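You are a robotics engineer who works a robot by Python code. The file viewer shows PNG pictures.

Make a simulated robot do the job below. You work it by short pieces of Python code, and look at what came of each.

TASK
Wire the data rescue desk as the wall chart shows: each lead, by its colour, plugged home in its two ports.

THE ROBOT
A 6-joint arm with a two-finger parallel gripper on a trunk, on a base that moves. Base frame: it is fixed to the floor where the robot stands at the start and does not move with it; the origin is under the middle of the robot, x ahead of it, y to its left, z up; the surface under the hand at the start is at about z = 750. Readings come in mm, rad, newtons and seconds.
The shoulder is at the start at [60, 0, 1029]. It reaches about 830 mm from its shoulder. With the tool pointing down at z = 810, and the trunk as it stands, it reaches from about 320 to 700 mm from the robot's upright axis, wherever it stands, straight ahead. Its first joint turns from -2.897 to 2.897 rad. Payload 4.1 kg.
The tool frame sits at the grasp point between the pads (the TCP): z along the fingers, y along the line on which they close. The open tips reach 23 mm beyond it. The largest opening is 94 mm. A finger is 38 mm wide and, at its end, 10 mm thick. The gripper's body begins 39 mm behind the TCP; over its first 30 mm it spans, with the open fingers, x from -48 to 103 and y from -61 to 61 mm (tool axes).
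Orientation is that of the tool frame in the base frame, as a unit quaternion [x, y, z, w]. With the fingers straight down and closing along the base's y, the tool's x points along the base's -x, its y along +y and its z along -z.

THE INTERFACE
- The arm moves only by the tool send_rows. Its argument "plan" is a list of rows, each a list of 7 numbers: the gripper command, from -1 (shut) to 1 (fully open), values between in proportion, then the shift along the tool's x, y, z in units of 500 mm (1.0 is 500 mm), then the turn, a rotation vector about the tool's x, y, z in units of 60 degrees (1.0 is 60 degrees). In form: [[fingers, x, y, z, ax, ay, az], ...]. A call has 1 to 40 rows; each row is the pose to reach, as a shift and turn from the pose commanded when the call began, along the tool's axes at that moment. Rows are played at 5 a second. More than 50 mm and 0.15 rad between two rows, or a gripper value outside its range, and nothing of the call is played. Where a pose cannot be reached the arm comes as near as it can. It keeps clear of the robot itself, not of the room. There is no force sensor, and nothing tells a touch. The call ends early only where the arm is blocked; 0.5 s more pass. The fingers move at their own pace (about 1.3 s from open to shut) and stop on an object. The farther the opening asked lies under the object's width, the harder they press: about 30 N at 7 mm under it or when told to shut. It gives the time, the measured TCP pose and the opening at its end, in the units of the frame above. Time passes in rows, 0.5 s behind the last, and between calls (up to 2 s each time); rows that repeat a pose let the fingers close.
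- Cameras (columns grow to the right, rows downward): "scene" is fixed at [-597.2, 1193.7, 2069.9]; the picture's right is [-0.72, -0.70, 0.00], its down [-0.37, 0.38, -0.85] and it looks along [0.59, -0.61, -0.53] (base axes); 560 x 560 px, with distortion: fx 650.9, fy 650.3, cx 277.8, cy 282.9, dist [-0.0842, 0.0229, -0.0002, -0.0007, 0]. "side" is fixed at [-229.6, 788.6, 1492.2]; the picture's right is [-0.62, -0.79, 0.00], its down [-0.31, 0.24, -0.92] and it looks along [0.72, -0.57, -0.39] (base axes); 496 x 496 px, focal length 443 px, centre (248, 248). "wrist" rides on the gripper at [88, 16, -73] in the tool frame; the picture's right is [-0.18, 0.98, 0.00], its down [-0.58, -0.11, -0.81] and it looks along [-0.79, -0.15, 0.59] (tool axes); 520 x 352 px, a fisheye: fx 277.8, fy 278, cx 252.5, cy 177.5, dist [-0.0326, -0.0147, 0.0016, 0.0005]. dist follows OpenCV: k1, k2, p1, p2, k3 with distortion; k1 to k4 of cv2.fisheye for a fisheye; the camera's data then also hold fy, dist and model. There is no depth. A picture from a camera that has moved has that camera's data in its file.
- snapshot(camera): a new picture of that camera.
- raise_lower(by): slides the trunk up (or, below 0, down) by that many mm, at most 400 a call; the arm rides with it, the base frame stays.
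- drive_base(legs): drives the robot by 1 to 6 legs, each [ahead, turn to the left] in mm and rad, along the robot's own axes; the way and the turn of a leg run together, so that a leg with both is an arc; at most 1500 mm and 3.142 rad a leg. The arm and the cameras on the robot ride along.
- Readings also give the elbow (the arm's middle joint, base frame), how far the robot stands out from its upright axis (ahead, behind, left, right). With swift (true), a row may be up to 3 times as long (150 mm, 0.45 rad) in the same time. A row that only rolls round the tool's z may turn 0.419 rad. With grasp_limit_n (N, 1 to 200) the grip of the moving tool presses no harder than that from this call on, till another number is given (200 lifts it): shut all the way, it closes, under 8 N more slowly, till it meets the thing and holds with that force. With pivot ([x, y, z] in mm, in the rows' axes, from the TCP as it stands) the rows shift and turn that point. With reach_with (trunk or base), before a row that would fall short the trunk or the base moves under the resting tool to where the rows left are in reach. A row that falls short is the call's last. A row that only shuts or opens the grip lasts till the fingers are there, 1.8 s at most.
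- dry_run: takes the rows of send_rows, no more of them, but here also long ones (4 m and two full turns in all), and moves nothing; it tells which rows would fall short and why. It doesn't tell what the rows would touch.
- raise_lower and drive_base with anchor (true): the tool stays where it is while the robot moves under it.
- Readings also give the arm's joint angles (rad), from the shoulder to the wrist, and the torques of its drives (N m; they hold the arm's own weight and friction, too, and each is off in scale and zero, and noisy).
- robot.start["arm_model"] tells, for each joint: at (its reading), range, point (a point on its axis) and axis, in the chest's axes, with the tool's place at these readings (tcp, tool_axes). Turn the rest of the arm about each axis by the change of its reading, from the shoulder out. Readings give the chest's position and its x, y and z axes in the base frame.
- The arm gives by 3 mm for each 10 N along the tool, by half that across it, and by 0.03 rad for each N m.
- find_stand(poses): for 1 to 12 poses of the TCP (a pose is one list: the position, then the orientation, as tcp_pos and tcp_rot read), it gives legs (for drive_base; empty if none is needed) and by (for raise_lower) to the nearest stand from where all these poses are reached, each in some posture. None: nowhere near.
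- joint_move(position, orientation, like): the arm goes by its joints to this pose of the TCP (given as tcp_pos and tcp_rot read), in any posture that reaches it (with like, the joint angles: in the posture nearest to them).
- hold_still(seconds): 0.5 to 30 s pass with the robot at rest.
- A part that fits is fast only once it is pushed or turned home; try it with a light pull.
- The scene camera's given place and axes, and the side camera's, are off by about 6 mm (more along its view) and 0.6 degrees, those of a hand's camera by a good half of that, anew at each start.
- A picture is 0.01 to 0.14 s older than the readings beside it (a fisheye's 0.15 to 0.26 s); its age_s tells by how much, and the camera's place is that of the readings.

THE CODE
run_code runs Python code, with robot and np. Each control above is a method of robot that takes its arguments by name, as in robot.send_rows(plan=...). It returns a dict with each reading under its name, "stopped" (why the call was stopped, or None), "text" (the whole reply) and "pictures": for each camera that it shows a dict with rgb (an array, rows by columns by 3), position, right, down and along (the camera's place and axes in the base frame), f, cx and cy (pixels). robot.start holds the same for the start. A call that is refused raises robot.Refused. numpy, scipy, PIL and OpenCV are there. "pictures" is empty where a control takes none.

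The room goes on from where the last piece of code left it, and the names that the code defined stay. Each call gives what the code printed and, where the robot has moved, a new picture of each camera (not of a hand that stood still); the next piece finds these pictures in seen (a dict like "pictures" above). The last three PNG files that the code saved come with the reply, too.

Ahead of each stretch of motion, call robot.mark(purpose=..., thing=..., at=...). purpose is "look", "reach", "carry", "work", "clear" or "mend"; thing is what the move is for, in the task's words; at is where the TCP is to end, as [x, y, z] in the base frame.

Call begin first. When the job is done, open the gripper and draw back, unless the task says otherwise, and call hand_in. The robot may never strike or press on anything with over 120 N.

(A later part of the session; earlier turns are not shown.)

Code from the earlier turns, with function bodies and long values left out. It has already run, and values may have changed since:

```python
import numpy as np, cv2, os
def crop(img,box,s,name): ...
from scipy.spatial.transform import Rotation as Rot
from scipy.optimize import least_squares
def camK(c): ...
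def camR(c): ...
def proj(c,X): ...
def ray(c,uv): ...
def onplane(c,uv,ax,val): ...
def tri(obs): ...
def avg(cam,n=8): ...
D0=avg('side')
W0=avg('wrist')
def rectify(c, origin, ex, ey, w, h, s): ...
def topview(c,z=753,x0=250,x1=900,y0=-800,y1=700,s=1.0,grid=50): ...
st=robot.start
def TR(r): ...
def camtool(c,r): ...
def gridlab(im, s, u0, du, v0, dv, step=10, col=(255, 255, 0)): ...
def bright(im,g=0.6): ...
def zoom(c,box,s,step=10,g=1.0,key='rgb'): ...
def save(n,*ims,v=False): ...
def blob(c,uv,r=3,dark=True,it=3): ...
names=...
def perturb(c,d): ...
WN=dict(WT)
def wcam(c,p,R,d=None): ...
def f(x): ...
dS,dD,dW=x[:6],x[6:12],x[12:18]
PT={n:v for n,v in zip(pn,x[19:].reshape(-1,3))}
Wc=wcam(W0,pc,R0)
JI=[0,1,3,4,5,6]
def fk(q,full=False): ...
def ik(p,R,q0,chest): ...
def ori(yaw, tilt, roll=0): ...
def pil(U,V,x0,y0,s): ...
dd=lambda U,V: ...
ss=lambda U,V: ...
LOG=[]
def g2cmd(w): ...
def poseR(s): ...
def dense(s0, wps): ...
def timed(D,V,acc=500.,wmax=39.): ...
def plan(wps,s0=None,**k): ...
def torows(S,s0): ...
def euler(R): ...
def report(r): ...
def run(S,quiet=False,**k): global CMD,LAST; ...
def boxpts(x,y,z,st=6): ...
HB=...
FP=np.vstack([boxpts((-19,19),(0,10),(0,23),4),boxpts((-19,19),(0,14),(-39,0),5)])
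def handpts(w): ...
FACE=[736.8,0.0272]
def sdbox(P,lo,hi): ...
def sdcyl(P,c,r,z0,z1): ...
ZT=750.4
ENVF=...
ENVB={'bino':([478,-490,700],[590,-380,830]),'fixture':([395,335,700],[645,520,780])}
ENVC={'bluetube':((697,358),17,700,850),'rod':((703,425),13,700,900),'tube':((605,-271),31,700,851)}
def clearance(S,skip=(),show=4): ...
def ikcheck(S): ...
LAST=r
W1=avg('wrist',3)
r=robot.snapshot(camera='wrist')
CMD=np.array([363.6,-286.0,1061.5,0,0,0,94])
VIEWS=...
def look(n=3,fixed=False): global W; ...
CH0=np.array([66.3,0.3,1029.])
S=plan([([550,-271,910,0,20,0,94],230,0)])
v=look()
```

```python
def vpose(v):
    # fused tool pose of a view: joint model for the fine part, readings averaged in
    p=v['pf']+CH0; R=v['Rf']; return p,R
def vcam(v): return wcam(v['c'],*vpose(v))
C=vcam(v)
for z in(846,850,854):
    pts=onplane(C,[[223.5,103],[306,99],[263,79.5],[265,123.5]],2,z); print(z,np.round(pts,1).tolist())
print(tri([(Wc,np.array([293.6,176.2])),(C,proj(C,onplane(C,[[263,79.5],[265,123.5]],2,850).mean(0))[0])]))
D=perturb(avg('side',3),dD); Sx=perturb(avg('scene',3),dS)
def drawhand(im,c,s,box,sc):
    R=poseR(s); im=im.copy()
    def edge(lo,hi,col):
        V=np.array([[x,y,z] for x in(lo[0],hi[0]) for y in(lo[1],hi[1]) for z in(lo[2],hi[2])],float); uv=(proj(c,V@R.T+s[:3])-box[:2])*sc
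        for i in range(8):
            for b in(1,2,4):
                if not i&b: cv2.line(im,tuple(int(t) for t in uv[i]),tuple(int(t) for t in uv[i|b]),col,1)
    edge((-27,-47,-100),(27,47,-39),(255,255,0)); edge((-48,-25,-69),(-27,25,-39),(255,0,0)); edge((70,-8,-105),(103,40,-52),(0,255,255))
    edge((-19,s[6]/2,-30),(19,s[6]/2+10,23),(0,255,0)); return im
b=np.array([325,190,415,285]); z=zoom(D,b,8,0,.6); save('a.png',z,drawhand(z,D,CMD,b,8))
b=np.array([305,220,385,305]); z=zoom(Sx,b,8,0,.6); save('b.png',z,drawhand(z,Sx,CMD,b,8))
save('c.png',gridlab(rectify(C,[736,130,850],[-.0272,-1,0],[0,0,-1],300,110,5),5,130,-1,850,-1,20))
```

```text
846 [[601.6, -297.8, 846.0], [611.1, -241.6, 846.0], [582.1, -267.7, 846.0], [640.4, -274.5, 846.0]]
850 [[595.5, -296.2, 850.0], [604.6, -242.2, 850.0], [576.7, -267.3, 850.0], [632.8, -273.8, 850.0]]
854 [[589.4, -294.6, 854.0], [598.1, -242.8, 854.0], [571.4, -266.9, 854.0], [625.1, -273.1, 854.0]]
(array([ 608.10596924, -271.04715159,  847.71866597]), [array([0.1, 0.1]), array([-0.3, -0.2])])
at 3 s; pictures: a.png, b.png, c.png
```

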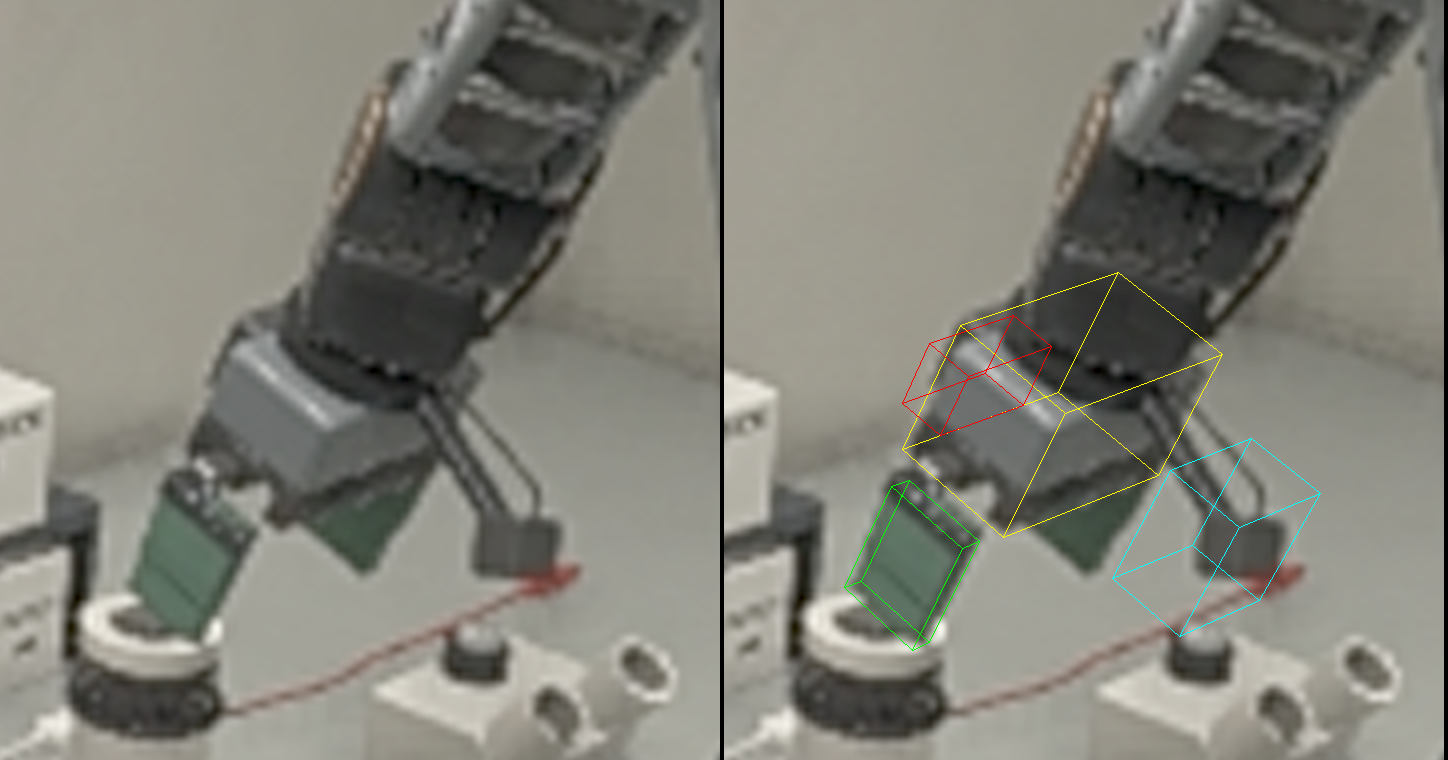

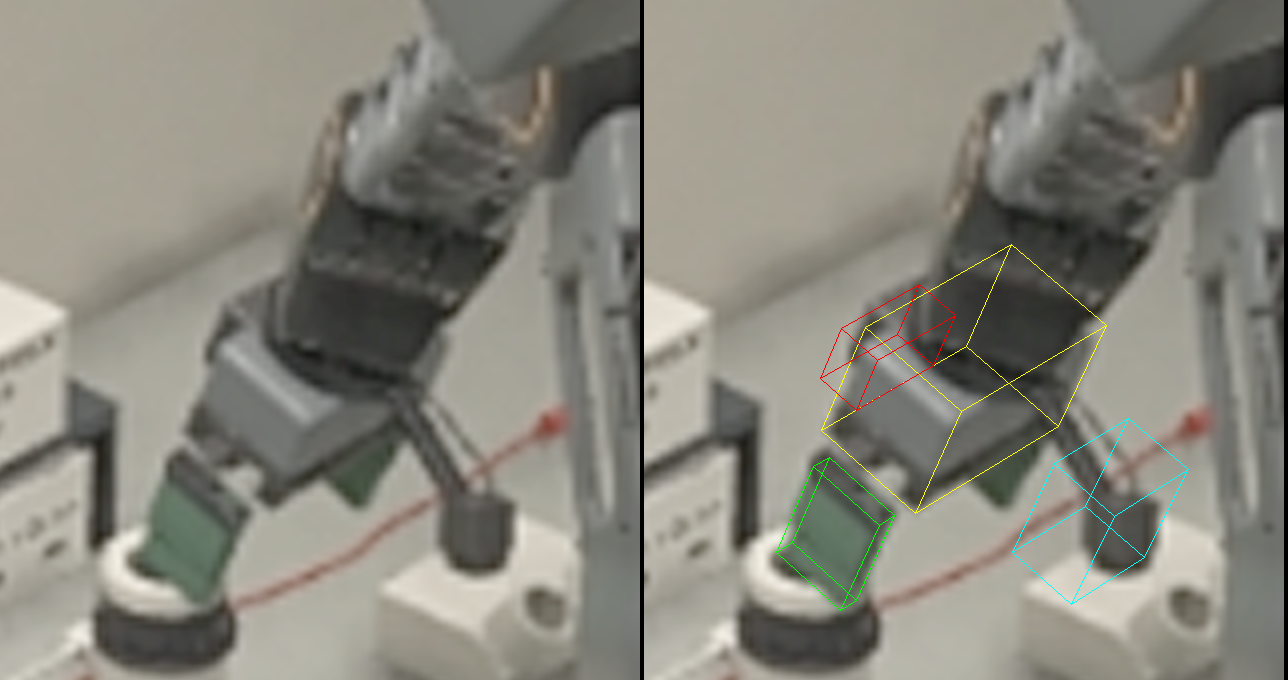

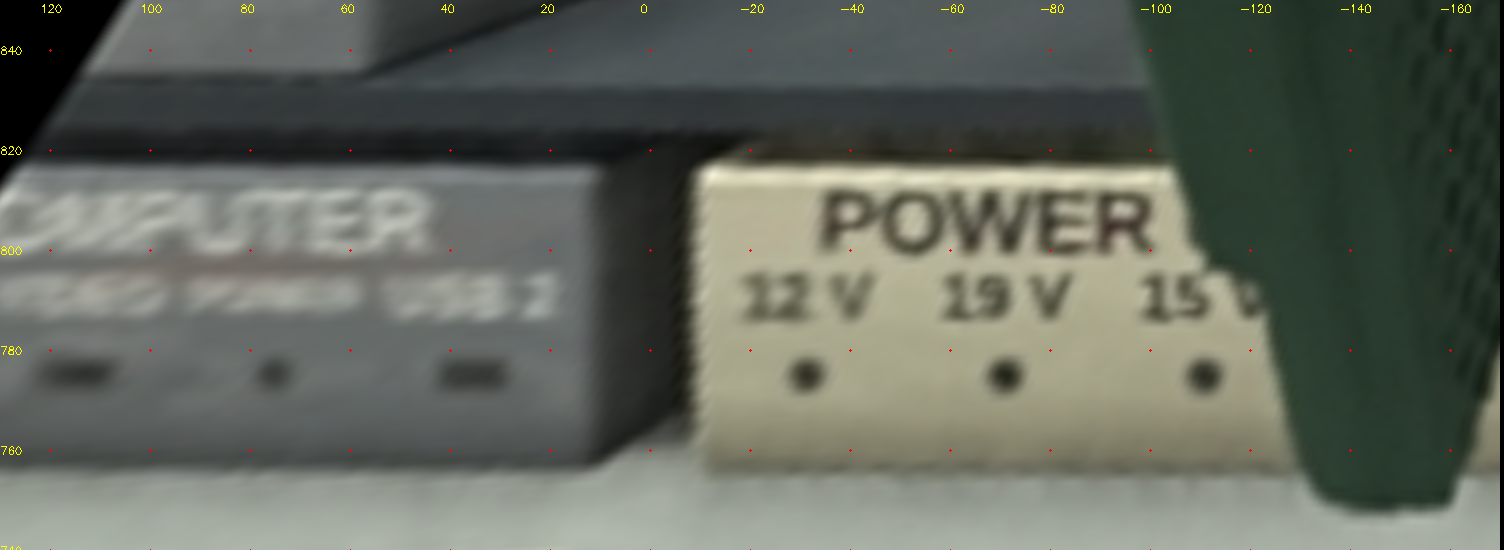

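```python
HB['cam']=boxpts((74,104),(0,32),(-95,-57))
ENVC['tube']=((607,-271),32,700,849)
S=plan([([590,-259,868,-33,29,0,88],160,25),([607,-271,843,-35,30,0,84],70,0)]); clearance(S); ikcheck(S)
robot.mark(purpose='reach',thing='lens tube that blocks the hub ports',at=[607,-271,843])
s=S[-1].copy(); s[6]=48
run(np.vstack([S,s,s]))
robot.mark(purpose='carry',thing='lens tube, set aside for the time being',at=[530,-580,843])
run(plan([([607,-271,858,-35,30,0,48],60,0)])); v=look()
```

```text
clear: [(('finger', 'tube'), 10.0, 7), (('rail', 'tube'), 18.0, 7), (('bulge', 'tube'), 41.3, 7), (('finger', 'bino'), 51.4, 7)] rows 8
ik err 0.0 qmin [ 0.49  0.51  1.78 -0.4   0.15 -0.92] qmax [0.64 0.71 1.86 0.4  0.55 0.5 ] maxstep [0.03 0.05 0.04 0.29 0.09 0.39]
t 6.3 stopped None | tcp [ 605.1 -271.5  843.4] [-35.2   30.05  -0.07] open 64.9 | read-cmd [-1.9 -0.5  0.4] [-0.2   0.05 -0.07] | q [ 0.496  0.709  1.782 -0.44   0.143  0.538] tq [-1.600e-01 -1.577e+01 -5.870e+00 -1.900e-01 -4.500e-01 -1.000e-02]
t 7.1 stopped None | tcp [ 606.1 -271.7  858.9] [-35.24  29.98  -0.21] open 64.8 | read-cmd [-0.9 -0.7  0.9] [-0.24 -0.02 -0.21] | q [ 0.494  0.674  1.784 -0.365  0.175  0.463] tq [ 4.000e-01 -1.719e+01 -7.680e+00 -2.500e-01 -8.600e-01  1.000e-02]
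view 3 cam-cmd [-0.4  0.1 -0.2] [-0.09 -0.16 -0.15] fk-cmd [-0.1  0.1  0.7] [-0.19 -0.02 -0.15] chest [65.4, -0.1, 1026.9] [ 1.e+00  1.e-04 -2.e-04]
at 7 s; pictures: scene, wrist, side
```

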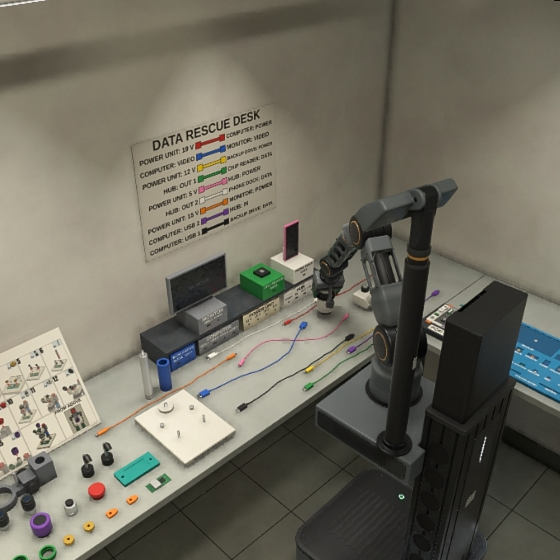

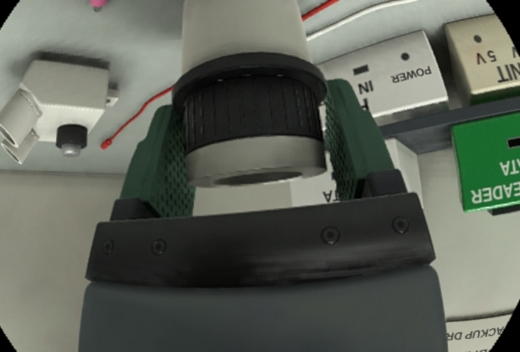

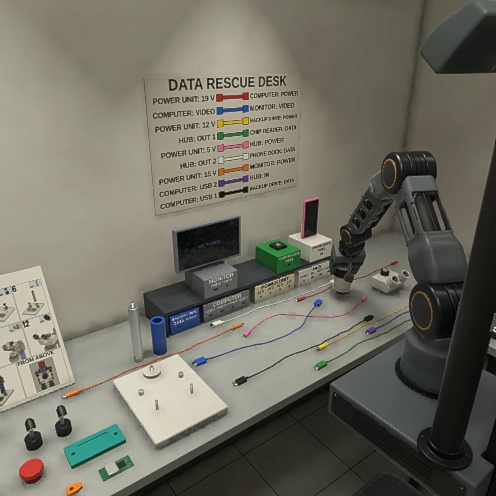

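```python
def fixed(n=2):
    global D,Sx
    D=perturb(avg('side',n),dD); Sx=perturb(avg('scene',n),dS)
fixed()
b=np.array([320,220,400,305]); save('a.png',zoom(D,b,8,10,.7),zoom(D0,b,8,10,.7))
save('b.png',zoom(W,(120,0,420,230),4,20,.6))
S=plan([([600,-300,955,-35,26,0,48],160,50),([535,-560,955,-35,30,0,48],170,50),([530,-580,880,-35,30,0,48],110,15),([530,-580,843,-35,30,0,48],40,0)],acc=300); clearance(S,skip=('tube',)); ikcheck(S)
print(np.round(S[:,:3]))
```

```text
clear: [(('cam', 'bino'), 24.4, 19), (('rail', 'bino'), 42.8, 19), (('finger', 'bino'), 48.1, 19), (('finger', 'table'), 63.2, 19)] rows 20
ik err 0.0 qmin [ 0.5   0.55  0.81 -0.3   0.19 -0.6 ] qmax [1.01 1.2  1.78 0.32 0.76 0.39] maxstep [0.06 0.08 0.13 0.09 0.1  0.1 ]
[[ 607. -273.  864.]
 [ 605. -278.  880.]
 [ 603. -286.  907.]
 [ 600. -300.  935.]
 [ 593. -326.  952.]
 [ 585. -358.  955.]
 [ 577. -391.  955.]
 [ 569. -423.  955.]
 [ 561. -456.  955.]
 [ 553. -488.  955.]
 [ 545. -520.  955.]
 [ 538. -548.  947.]
 [ 534. -566.  929.]
 [ 532. -572.  908.]
 [ 531. -578.  888.]
 [ 530. -580.  873.]
 [ 530. -580.  864.]
 [ 530. -580.  856.]
 [ 530. -580.  848.]
 [ 530. -580.  843.]]
at 7 s; pictures: a.png, b.png
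```

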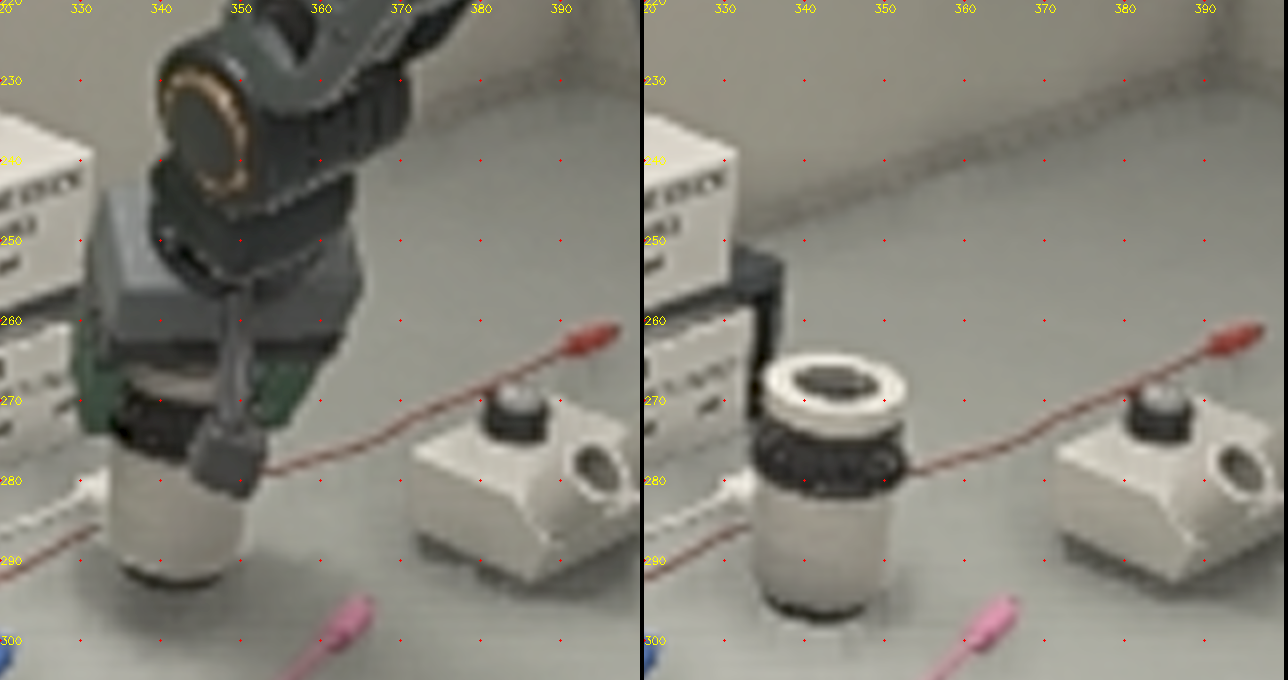

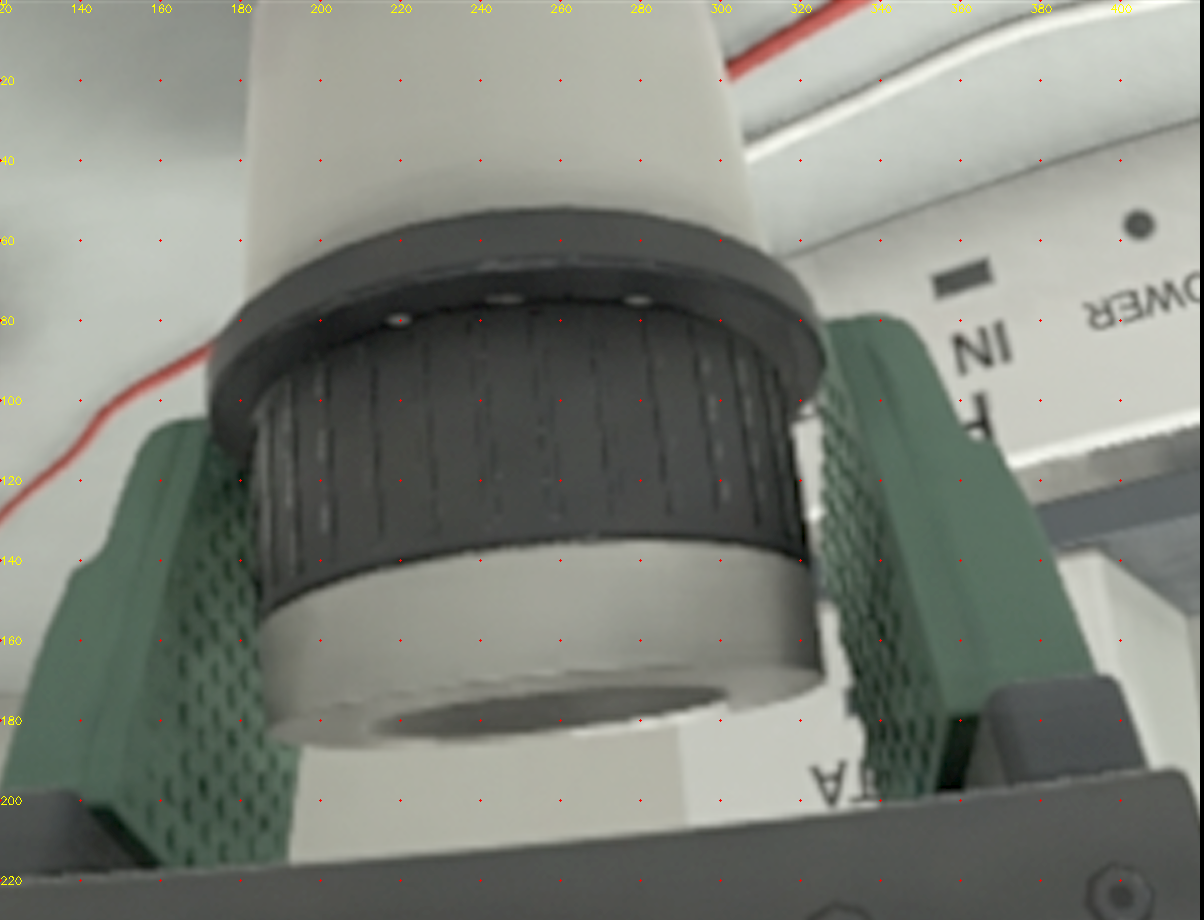

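```python
C=vcam(v); p,R=vpose(v)
hd=np.array([np.cos(np.radians(-35)),np.sin(np.radians(-35)),0])
def circ(c,r,z,n=200): t=np.linspace(0,2*np.pi,n); return np.c_[c[0]+r*np.cos(t),c[1]+r*np.sin(t),np.full(n,z)]
def fitcirc(C,uv,r,x0):
    def f(x):
        P=proj(C,circ(x[:2],r,x[2],1500)); return [np.min(np.linalg.norm(P-u,axis=1)) for u in np.array(uv,float)]
    o=least_squares(f,x0,diff_step=1e-4); return o.x,np.round(o.fun,1)
print(fitcirc(C,[[171.5,102],[200,77],[230,69],[260,66],[290,68.5],[315,79],[327,93]],33,[607,-271,831.]))
print(fitcirc(C,[[173,88],[200,64],[230,54.5],[260,51.5],[290,54.5],[315,66.5]],33,[607,-271,826.]))
print(p, 'finger edge line:',np.round(np.array([[19,32,23],[0,32,23],[-19,32,23]])@R.T+p,1).tolist())
```

```text
(array([ 606.71670758, -271.68929648,  834.29247746]), array([0.3, 0.8, 0.2, 0.2, 0.2, 1.4, 0.9]))
(array([ 608.71321371, -273.31451951,  826.87678984]), array([0.5, 0.3, 0.3, 0.2, 0.5, 0. ]))
[ 606.87209201 -270.9290443   858.72440589] finger edge line: [[621.2, -242.0, 829.2], [634.7, -251.4, 838.7], [648.1, -260.9, 848.2]]
at 7 s; pictures: none, as the robot has not moved
```

```python
robot.mark(purpose='mend',thing='lens tube: deeper grip',at=[607,-271,831])
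A=plan([([607,-271,842.5,-35,30,0,48],50,0)]); s=A[-1].copy(); s[6]=74
B=plan([([607,-271,831,-35,30,0,74],50,0)],s0=s); s2=B[-1].copy(); s2[6]=48
run(np.vstack([A,s,B,s2,s2]))
assert 60<LAST['opening']<68
robot.mark(purpose='carry',thing='lens tube, set aside for the time being',at=[530,-582,831])
S=plan([([600,-300,945,-35,27,0,48],160,50),([535,-565,945,-35,30,0,48],170,50),([530,-582,868,-35,30,0,48],110,15),([530,-582,831,-35,30,0,48],45,0)],acc=300); clearance(S,skip=('tube',)); ikcheck(S)
run(S); v=look(); fixed()
```

```text
t 10.0 stopped None | tcp [ 605.6 -270.9  830.5] [-3.496e+01  3.003e+01 -2.000e-02] open 64.8 | read-cmd [-1.4  0.1 -0.5] [ 0.04  0.03 -0.02] | q [ 0.494  0.737  1.778 -0.529  0.12   0.63 ] tq [-6.000e-02 -1.566e+01 -5.770e+00 -2.700e-01 -4.100e-01  1.000e-02]
clear: [(('cam', 'bino'), 17.2, 19), (('rail', 'bino'), 35.9, 19), (('finger', 'bino'), 46.2, 19), (('finger', 'table'), 51.2, 19)] rows 20
ik err 0.0 qmin [ 0.5   0.56  0.78 -0.42  0.14 -0.61] qmax [1.01 1.23 1.77 0.32 0.75 0.51] maxstep [0.06 0.09 0.14 0.13 0.09 0.14]
t 14.5 stopped None | tcp [ 529.1 -583.   831.7] [-35.24  29.98  -0.21] open 64.8 | read-cmd [-0.9 -1.   0.7] [-0.24 -0.02 -0.21] | q [ 1.014  1.234  0.782  0.318  0.661 -0.606] tq [  0.05 -24.15  -9.31   0.13  -0.8    0.07]
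view 4 cam-cmd [ 0.1 -0.4 -0. ] [-0.07 -0.19 -0.17] fk-cmd [-0.7 -0.7  1.3] [-0.21 -0.03 -0.18] chest [65.3, -0.4, 1026.9] [ 1.e+00  0.e+00 -2.e-04]
at 14 s; pictures: scene, wrist, side
```

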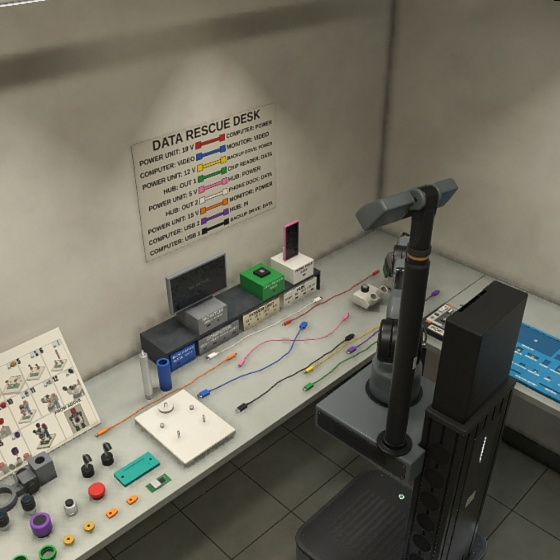

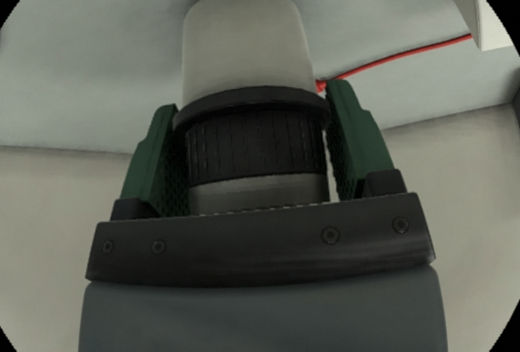

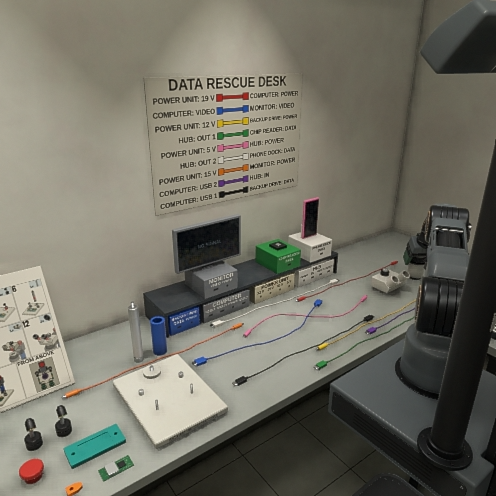

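```python
HB['bulge']=boxpts((-48,-27),(-25,25),(-95,-52))
ENVC['tube']=((530,-582),33,700,849)
A=plan([([530,-582,830,-35,30,0,48],30,0)]); s=A[-1].copy(); s[6]=80
B=plan([([505,-565,895,-35,28,0,80],150,30),([590,-330,900,-50,22,0,50],230,60),([645,-270,850,-75,20,0,36],180,0)],s0=s)
clearance(B); ikcheck(B)
robot.mark(purpose='clear',thing='lens tube',at=[505,-565,895])
run(np.vstack([A,s,s,B[:4]]),quiet=True) if False else None
print(np.round(B,0))
```

```text
clear: [(('finger', 'tube'), 6.8, 1), (('rail', 'tube'), 15.1, 0), (('cam', 'bino'), 23.1, 0), (('finger', 'bino'), 34.1, 0)] rows 13
ik err 0.0 qmin [ 0.4   0.7   0.82 -0.42  0.5  -0.61] qmax [1.02 1.2  1.55 0.32 0.72 1.21] maxstep [0.09 0.11 0.17 0.12 0.07 0.28]
[[ 527. -580.  838.  -35.   30.    0.   80.]
 [ 518. -574.  861.  -35.   29.    0.   80.]
 [ 510. -561.  887.  -35.   28.    0.   79.]
 [ 520. -524.  896.  -38.   27.    0.   75.]
 [ 535. -483.  897.  -40.   26.    0.   70.]
 [ 549. -442.  898.  -43.   25.    0.   64.]
 [ 564. -401.  898.  -45.   24.    0.   59.]
 [ 580. -362.  898.  -49.   23.    0.   54.]
 [ 598. -328.  889.  -55.   22.    0.   48.]
 [ 616. -302.  876.  -62.   21.    0.   43.]
 [ 632. -284.  862.  -69.   20.    0.   39.]
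 [ 642. -274.  853.  -73.   20.    0.   37.]
 [ 645. -270.  850.  -75.   20.    0.   36.]]
at 14 s; pictures: none, as the robot has not moved
```

```python
B1=plan([([505,-565,895,-35,28,0,80],150,30),([575,-350,895,-40,23,0,55],230,60),([640,-285,835,-45,20,0,36],180,0)],s0=s)
clearance(B1); ikcheck(B1)
robot.mark(purpose='clear',thing='lens tube; then on to the white lead',at=[640,-285,835])
run(np.vstack([A,s,B1])); v=look(); fixed()
save('a.png',zoom(W,(60,0,520,230),3.3,20,.8))
```

```text
clear: [(('finger', 'tube'), 6.8, 1), (('rail', 'tube'), 15.4, 0), (('cam', 'bino'), 23.4, 0), (('finger', 'bino'), 29.0, 7)] rows 12
ik err 0.0 qmin [ 0.47  0.7   0.82 -0.22  0.46 -0.61] qmax [1.02 1.2  1.58 0.32 0.68 0.49] maxstep [0.08 0.11 0.18 0.09 0.07 0.17]
t 2043.2 stopped None | tcp [ 638.8 -284.8  836.3] [-44.88  20.15   0.1 ] open 41.1 | read-cmd [-1.2  0.2  1.3] [0.12 0.15 0.1 ] | q [ 0.475  0.852  1.477 -0.222  0.485  0.489] tq [ -0.13 -17.53  -6.56  -0.29  -0.25   0.03]
view 5 cam-cmd [ 0.4 -0.1  2.2] [0.01 0.06 0.14] fk-cmd [-0.3  0.9  0.9] [0.09 0.2  0.14] chest [65.2, -0.1, 1026.9] [ 1.e+00  0.e+00 -1.e-04]
at 2043 s; pictures: scene, wrist, side, a.png
```

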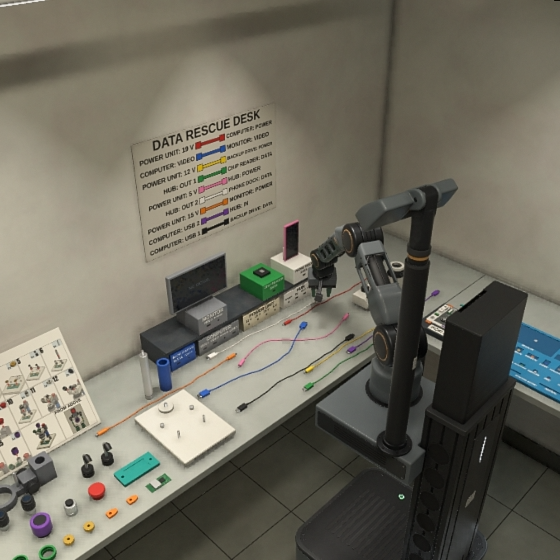

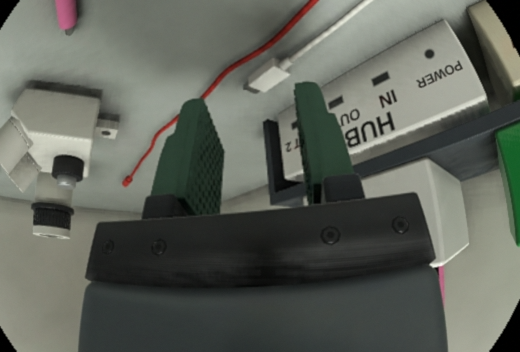

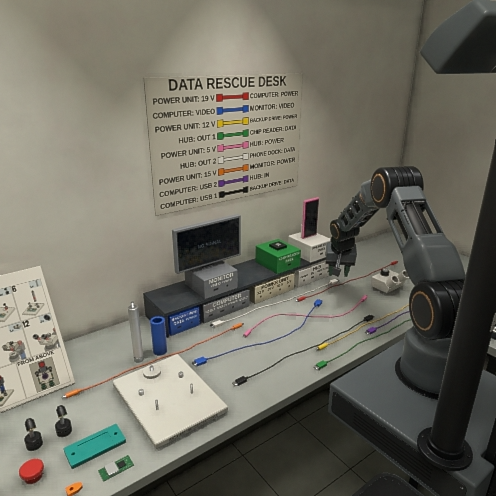

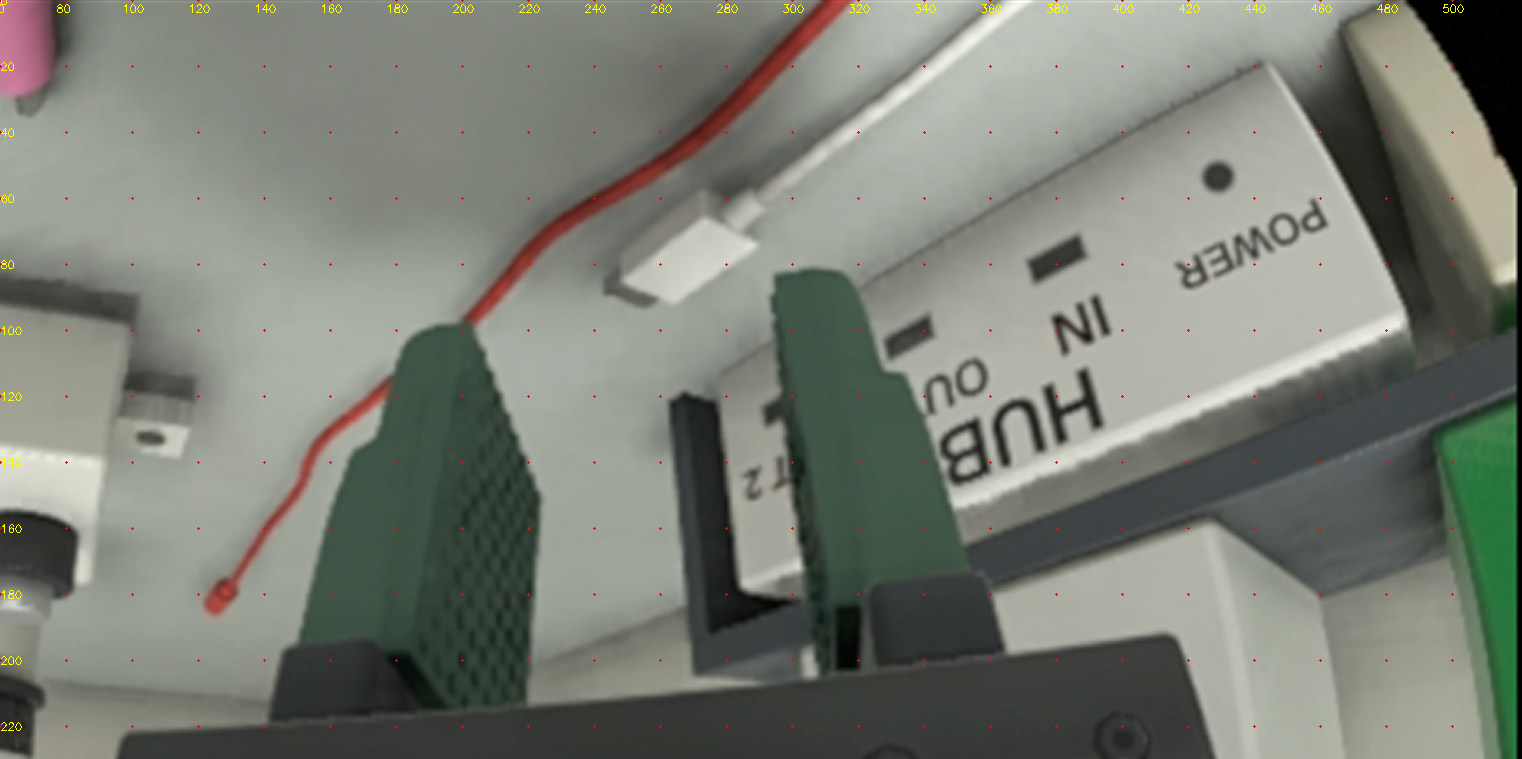

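```python
def facept(y,z,dx=0): return np.array([FACE[0]+FACE[1]*y+dx,y,z])
def findport(C,X,flat,rad=11,show=None):
    # dark patch round the guess X on the front plane; returns pixel of its centre and its size
    s=10; img=C['rgbf'] if 'rgbf' in C else C['rgb'].astype(np.float32)
    X=np.array(X,float)
    for it in range(3):
        u,w=np.meshgrid(np.arange(-rad*s,rad*s+1)/s,np.arange(-7*s,7*s+1)/s)
        Pw=X+u[...,None]*np.array([-FACE[1],-1,0])+w[...,None]*np.array([0,0,-1.])
        uv=proj(C,Pw.reshape(-1,3)).reshape(u.shape+(2,)).astype(np.float32)
        pc_=cv2.remap(img,uv[...,0],uv[...,1],cv2.INTER_CUBIC); g=pc_.max(2)
        bg=np.percentile(g,65); lo=np.percentile(g[(abs(u)<8)&(abs(w)<5)],4)
        m=(g<(bg+lo)/2).astype(np.uint8); n,lab,stt,cen=cv2.connectedComponentsWithStats(m)
        if n<2: return None
        sc=[np.hypot(cen[i,0]/s-rad,cen[i,1]/s-7)+(0 if stt[i,4]>8*s*s else 50) for i in range(1,n)]; i=1+int(np.argmin(sc))
        du,dw=cen[i,0]/s-rad,cen[i,1]/s-7; mm=lab==i
        size=(np.percentile(mm.sum(1)[mm.any(1)],80 if flat else 100)/s,np.percentile(mm.sum(0)[mm.any(0)],70 if flat else 100)/s)
        X=X+du*np.array([-FACE[1],-1,0])+dw*np.array([0,0,-1.])
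    if show is not None:
        t=np.clip(pc_,0,255).astype(np.uint8).copy(); cv2.drawContours(t,cv2.findContours(mm.astype(np.uint8),0,2)[0],-1,(255,0,0),1); show.append(t)
    return proj(C,X)[0],X,np.round(size,1)
FLAT=lambda n: not(n.startswith('PU') or n.endswith('PWR'))
for i,v_ in enumerate(VIEWS):
    C=vcam(v_) if i else wcam(W0,v_['pf']+[-0.5,0.5,1029.3],v_['Rf'])
    print(i,{n:tuple(np.round(proj(C,PT[n])[0]).astype(int).tolist()) for n in names if (proj(C,PT[n])[0]>5).all() and (proj(C,PT[n])[0]<[515,300]).all()})
save('a.png',zoom(VIEWS[1]['c'],(220,110,520,240),5,20,.7),zoom(VIEWS[2]['c'],(180,70,520,200),4.4,20,.7),v=True)
save('b.png',zoom(VIEWS[3]['c'],(320,20,520,220),5,20,.7))
```

```text
0 {'BD_DATA': (481, 161), 'BD_PWR': (472, 161), 'C_USBa': (455, 164), 'C_VID': (443, 165), 'C_PWR': (432, 166), 'C_USBb': (418, 168), 'PU1': (395, 170), 'PU2': (379, 172), 'PU3': (363, 174), 'PU4': (347, 175), 'H_PWR': (318, 178), 'H_IN': (300, 180), 'H_O1': (282, 181), 'H_O2': (264, 183), 'M_VID': (461, 191), 'M_PWR': (448, 193), 'CHIP': (354, 206), 'DOCK': (287, 213)}
1 {'BD_DATA': (490, 146), 'BD_PWR': (481, 145), 'C_USBa': (464, 147), 'C_VID': (452, 148), 'C_PWR': (440, 149), 'C_USBb': (426, 150), 'PU1': (401, 152), 'PU2': (385, 154), 'PU3': (367, 155), 'PU4': (350, 157), 'H_PWR': (318, 159), 'H_IN': (298, 161), 'H_O1': (279, 163), 'H_O2': (260, 165), 'M_VID': (471, 175), 'M_PWR': (458, 177), 'CHIP': (359, 189), 'DOCK': (285, 197)}
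2 {'C_VID': (508, 97), 'C_PWR': (495, 95), 'C_USBb': (479, 94), 'PU1': (447, 93), 'PU2': (424, 93), 'PU3': (399, 93), 'PU4': (370, 94), 'H_PWR': (317, 97), 'H_IN': (283, 101), 'H_O1': (249, 105), 'H_O2': (217, 110), 'CHIP': (387, 156), 'DOCK': (259, 169)}
3 {'PU3': (512, 27), 'PU4': (475, 33), 'H_PWR': (403, 51), 'H_IN': (359, 64), 'H_O1': (318, 79), 'H_O2': (282, 92), 'CHIP': (511, 135), 'DOCK': (339, 170)}
4 {}
5 {'PU4': (507, 17), 'H_PWR': (430, 53), 'H_IN': (380, 79), 'H_O1': (335, 103), 'H_O2': (297, 123), 'DOCK': (362, 213)}
at 2043 s; pictures: a.png, b.png
```

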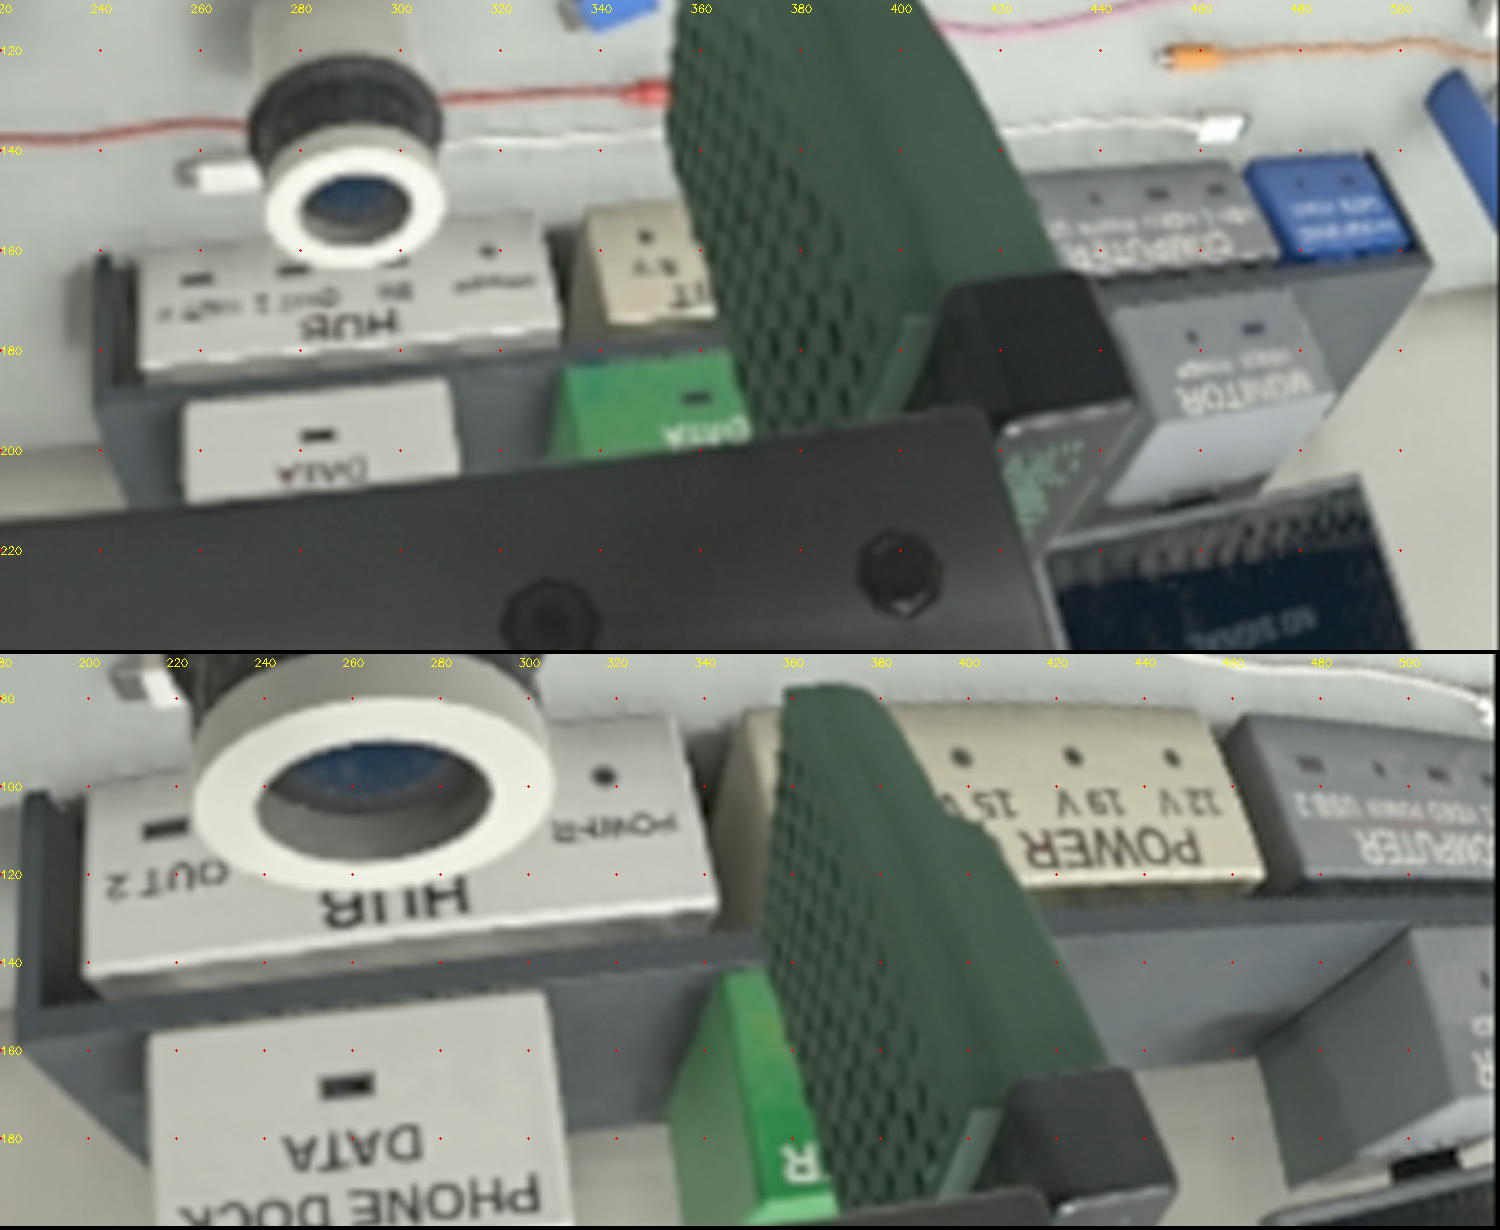

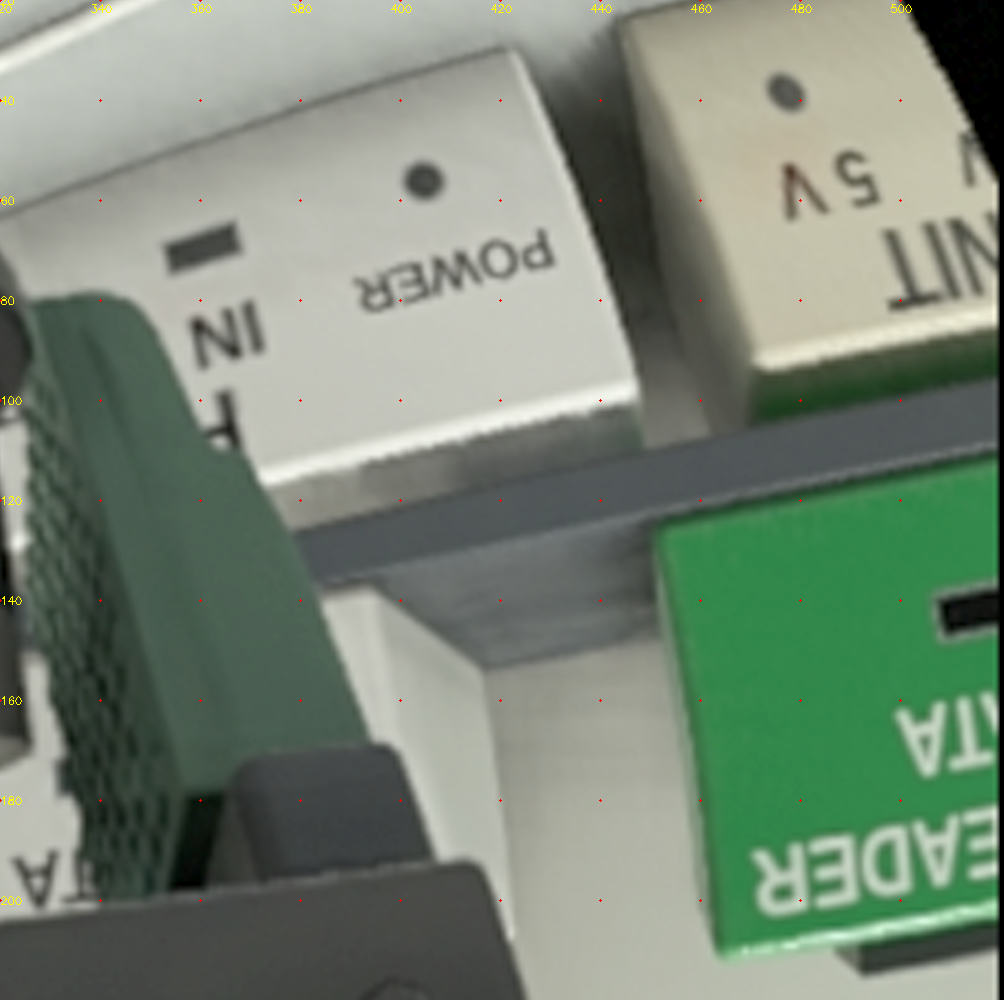

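```python
VIEWS[0]['ch']=np.array([-0.6,0.5,1029.3]); VIEWS[1]['ch']=np.array([66.0,-0.1,1029.0])
CH0=np.array([65.6,-0.2,1029.])
def vpose(v): return v['pf']+v.get('ch',CH0)+v.get('dp',0), Rot.from_rotvec(v.get('dr',np.zeros(3))).as_matrix()@v['Rf']
VIS={0:['BD_DATA','C_USBa','C_VID','PU4','H_PWR','H_O2','M_VID'],1:['BD_DATA','BD_PWR','C_USBa','C_VID','C_PWR','PU4','H_PWR','H_O2','M_VID','M_PWR','CHIP','DOCK'],2:['C_VID','C_PWR','C_USBb','PU1','PU2','PU3','H_PWR','H_O2','DOCK'],3:['PU4','H_PWR','H_IN'],5:['H_PWR','H_IN','H_O1']}
sh=[]
for i,ns in VIS.items():
    v_=VIEWS[i]; C=vcam(v_); v_['obs']={}
    for n in ns:
        if i<2: v_['obs'][n]=blob(C,proj(C,PT[n])[0],3); continue
        o=findport(C,PT[n]+[0,0,2],FLAT(n),show=sh); v_['obs'][n]=o[0]; print(i,n,np.round(o[0],1),np.round(o[1]-PT[n],1),o[2])
save('a.png',np.hstack(sh[:6]),np.hstack(sh[6:12]),np.hstack(sh[12:]),v=True)
save('b.png',zoom(W,(230,50,310,110),12,5,.9),zoom(W,(170,70,330,170),5,10,.6))
```

```text
2 C_VID [506.6  97.2] [-0.1 -3.1  0.4] [13.4  5.2]
2 C_PWR [493.3  96.1] [-0.1 -5.3  1.4] [6.7 6.5]
2 C_USBb [477.7  94.9] [-0.1 -3.   0.6] [12.8  5.8]
2 PU1 [446.2  93.6] [-0.1 -2.3  0.6] [6.7 6.6]
2 PU2 [423.8  93.2] [-0.  -1.5  0.3] [6.7 6.6]
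2 PU3 [398.4  93.4] [-0.  -0.9  0.1] [6.8 6.7]
2 H_PWR [317.2  97.7] [-0. -0. -0.] [6.6 6.5]
2 H_O2 [217.6 109.6] [ 0.   0.4 -0.3] [13.4  5.7]
2 DOCK [258.8 168.2] [-0.  -0.9 -1.6] [13.2  5.6]
3 PU4 [477.1  38.4] [-0.  -1.   4.6] [7.  6.9]
3 H_PWR [404.7  56.1] [-0.  -0.9  4.6] [6.9 6.7]
3 H_IN [360.4  69.5] [-0.  -0.9  4.5] [13.5  5.8]
5 H_PWR [429.   53.4] [-0.  -0.9 -0.7] [7.  6.9]
5 H_IN [380.   78.3] [-0.  -0.9 -0.7] [13.6  5.9]
5 H_O1 [335.2 102.1] [-0.  -0.8 -0.7] [13.5  5.7]
at 2043 s; pictures: a.png, b.png
```

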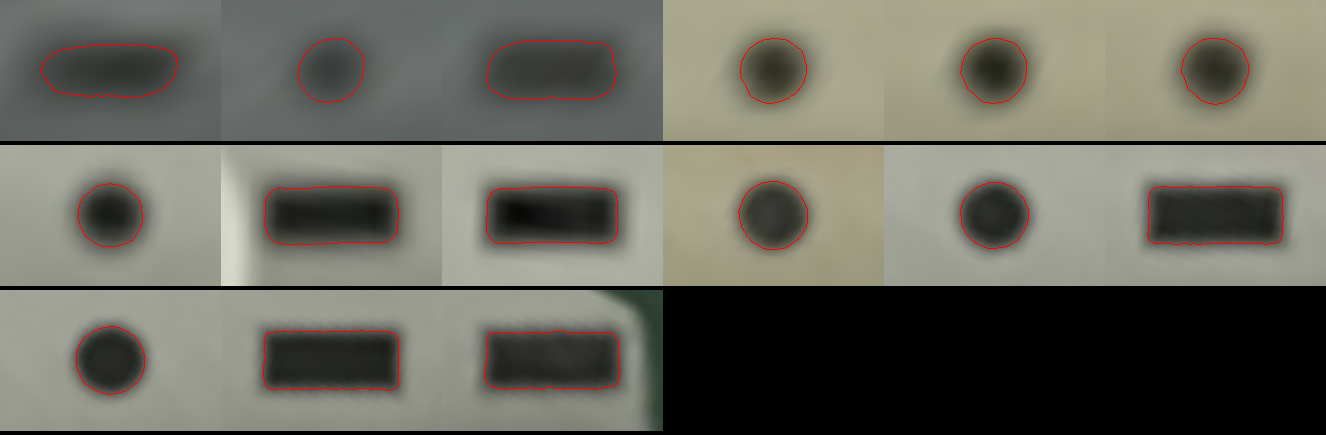

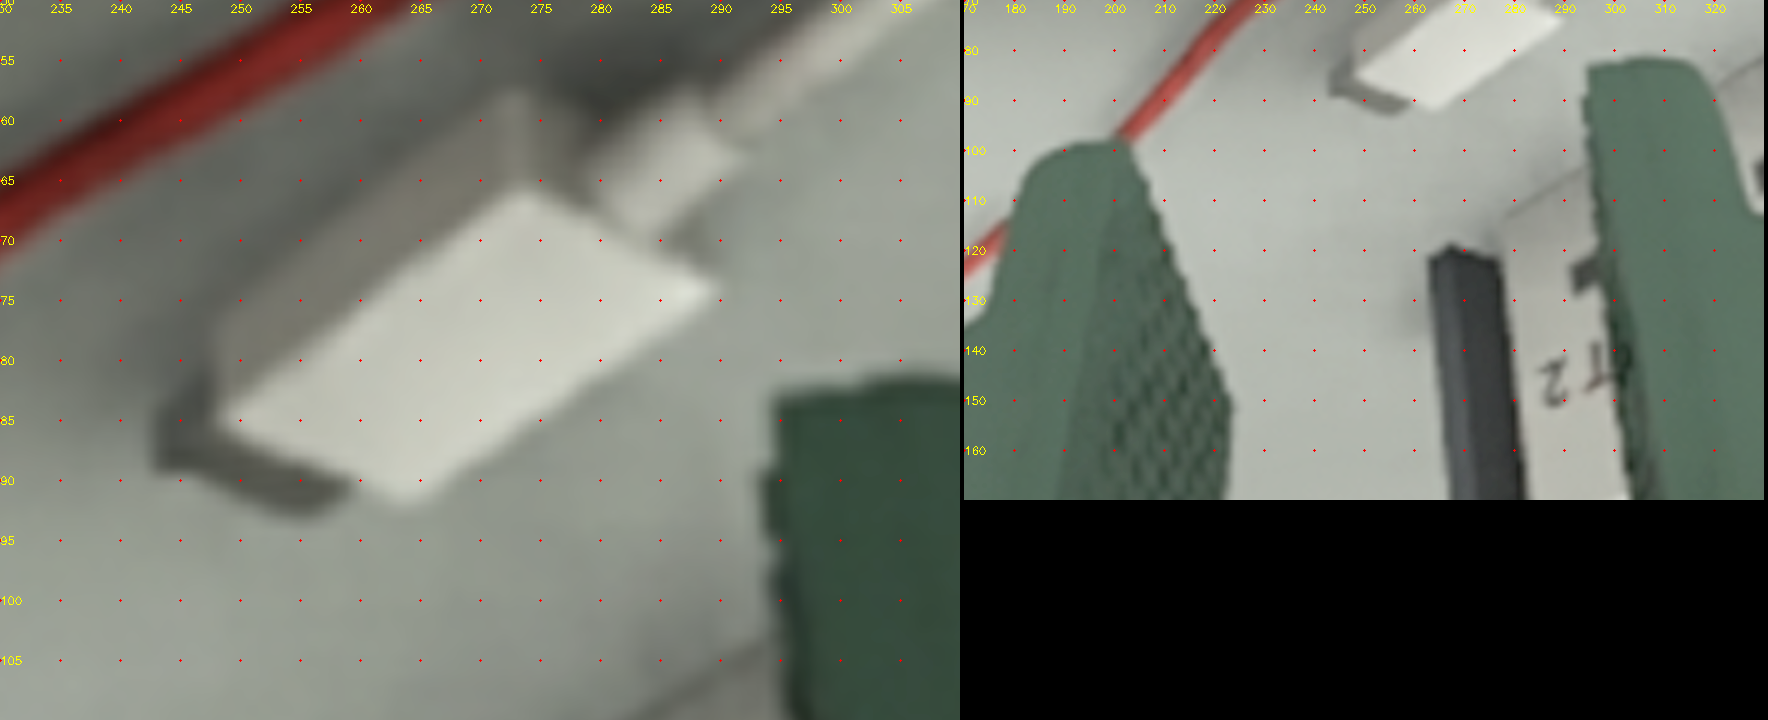

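```python
for i in range(3):
    r=robot.snapshot(camera='wrist'); c=r['pictures']['wrist']; print(c['age_s'],c['position'],np.abs(c['rgb'].astype(float)-W['rgbf']).mean(), np.abs(c['rgb'].astype(float)-seen['wrist']['rgb']).mean(), list(r.keys()))
print(W['age_s'],W['position'],seen['wrist']['age_s'],[v_['c']['age_s'] for v_ in VIEWS])
C=wcam(c,*vpose(VIEWS[5]))
for n in VIS[5]: o=findport(C,PT[n],FLAT(n)); print(n,np.round(o[0],1),np.round(o[1]-PT[n],1),o[2])
save('b.png',zoom(c,(170,70,330,170),5,10,.6),zoom(W,(170,70,330,170),5,10,.6))
```

```text
0.237 [ 575.5 -197.7  875.6] 7.1828021749007975 4.817548076923077 ['stopped', 'text', 'taken', 'pictures']
0.237 [ 575.5 -197.7  875.6] 5.691928303146806 8.060766317016316 ['stopped', 'text', 'taken', 'pictures']
0.237 [ 575.5 -197.7  875.6] 9.619771640293576 11.98959425990676 ['stopped', 'text', 'taken', 'pictures']
0.237 [ 575.5 -197.7  875.6] 0.237 [0.239, 0.234, 0.252, 0.252, 0.237, 0.237]
H_PWR [429.   53.4] [-0.  -0.9 -0.7] [7.  6.9]
H_IN [380.   78.4] [-0.  -0.9 -0.7] [13.6  5.9]
H_O1 [335.2 102.1] [-0.  -0.8 -0.7] [13.5  5.7]
at 2043 s; pictures: b.png
```

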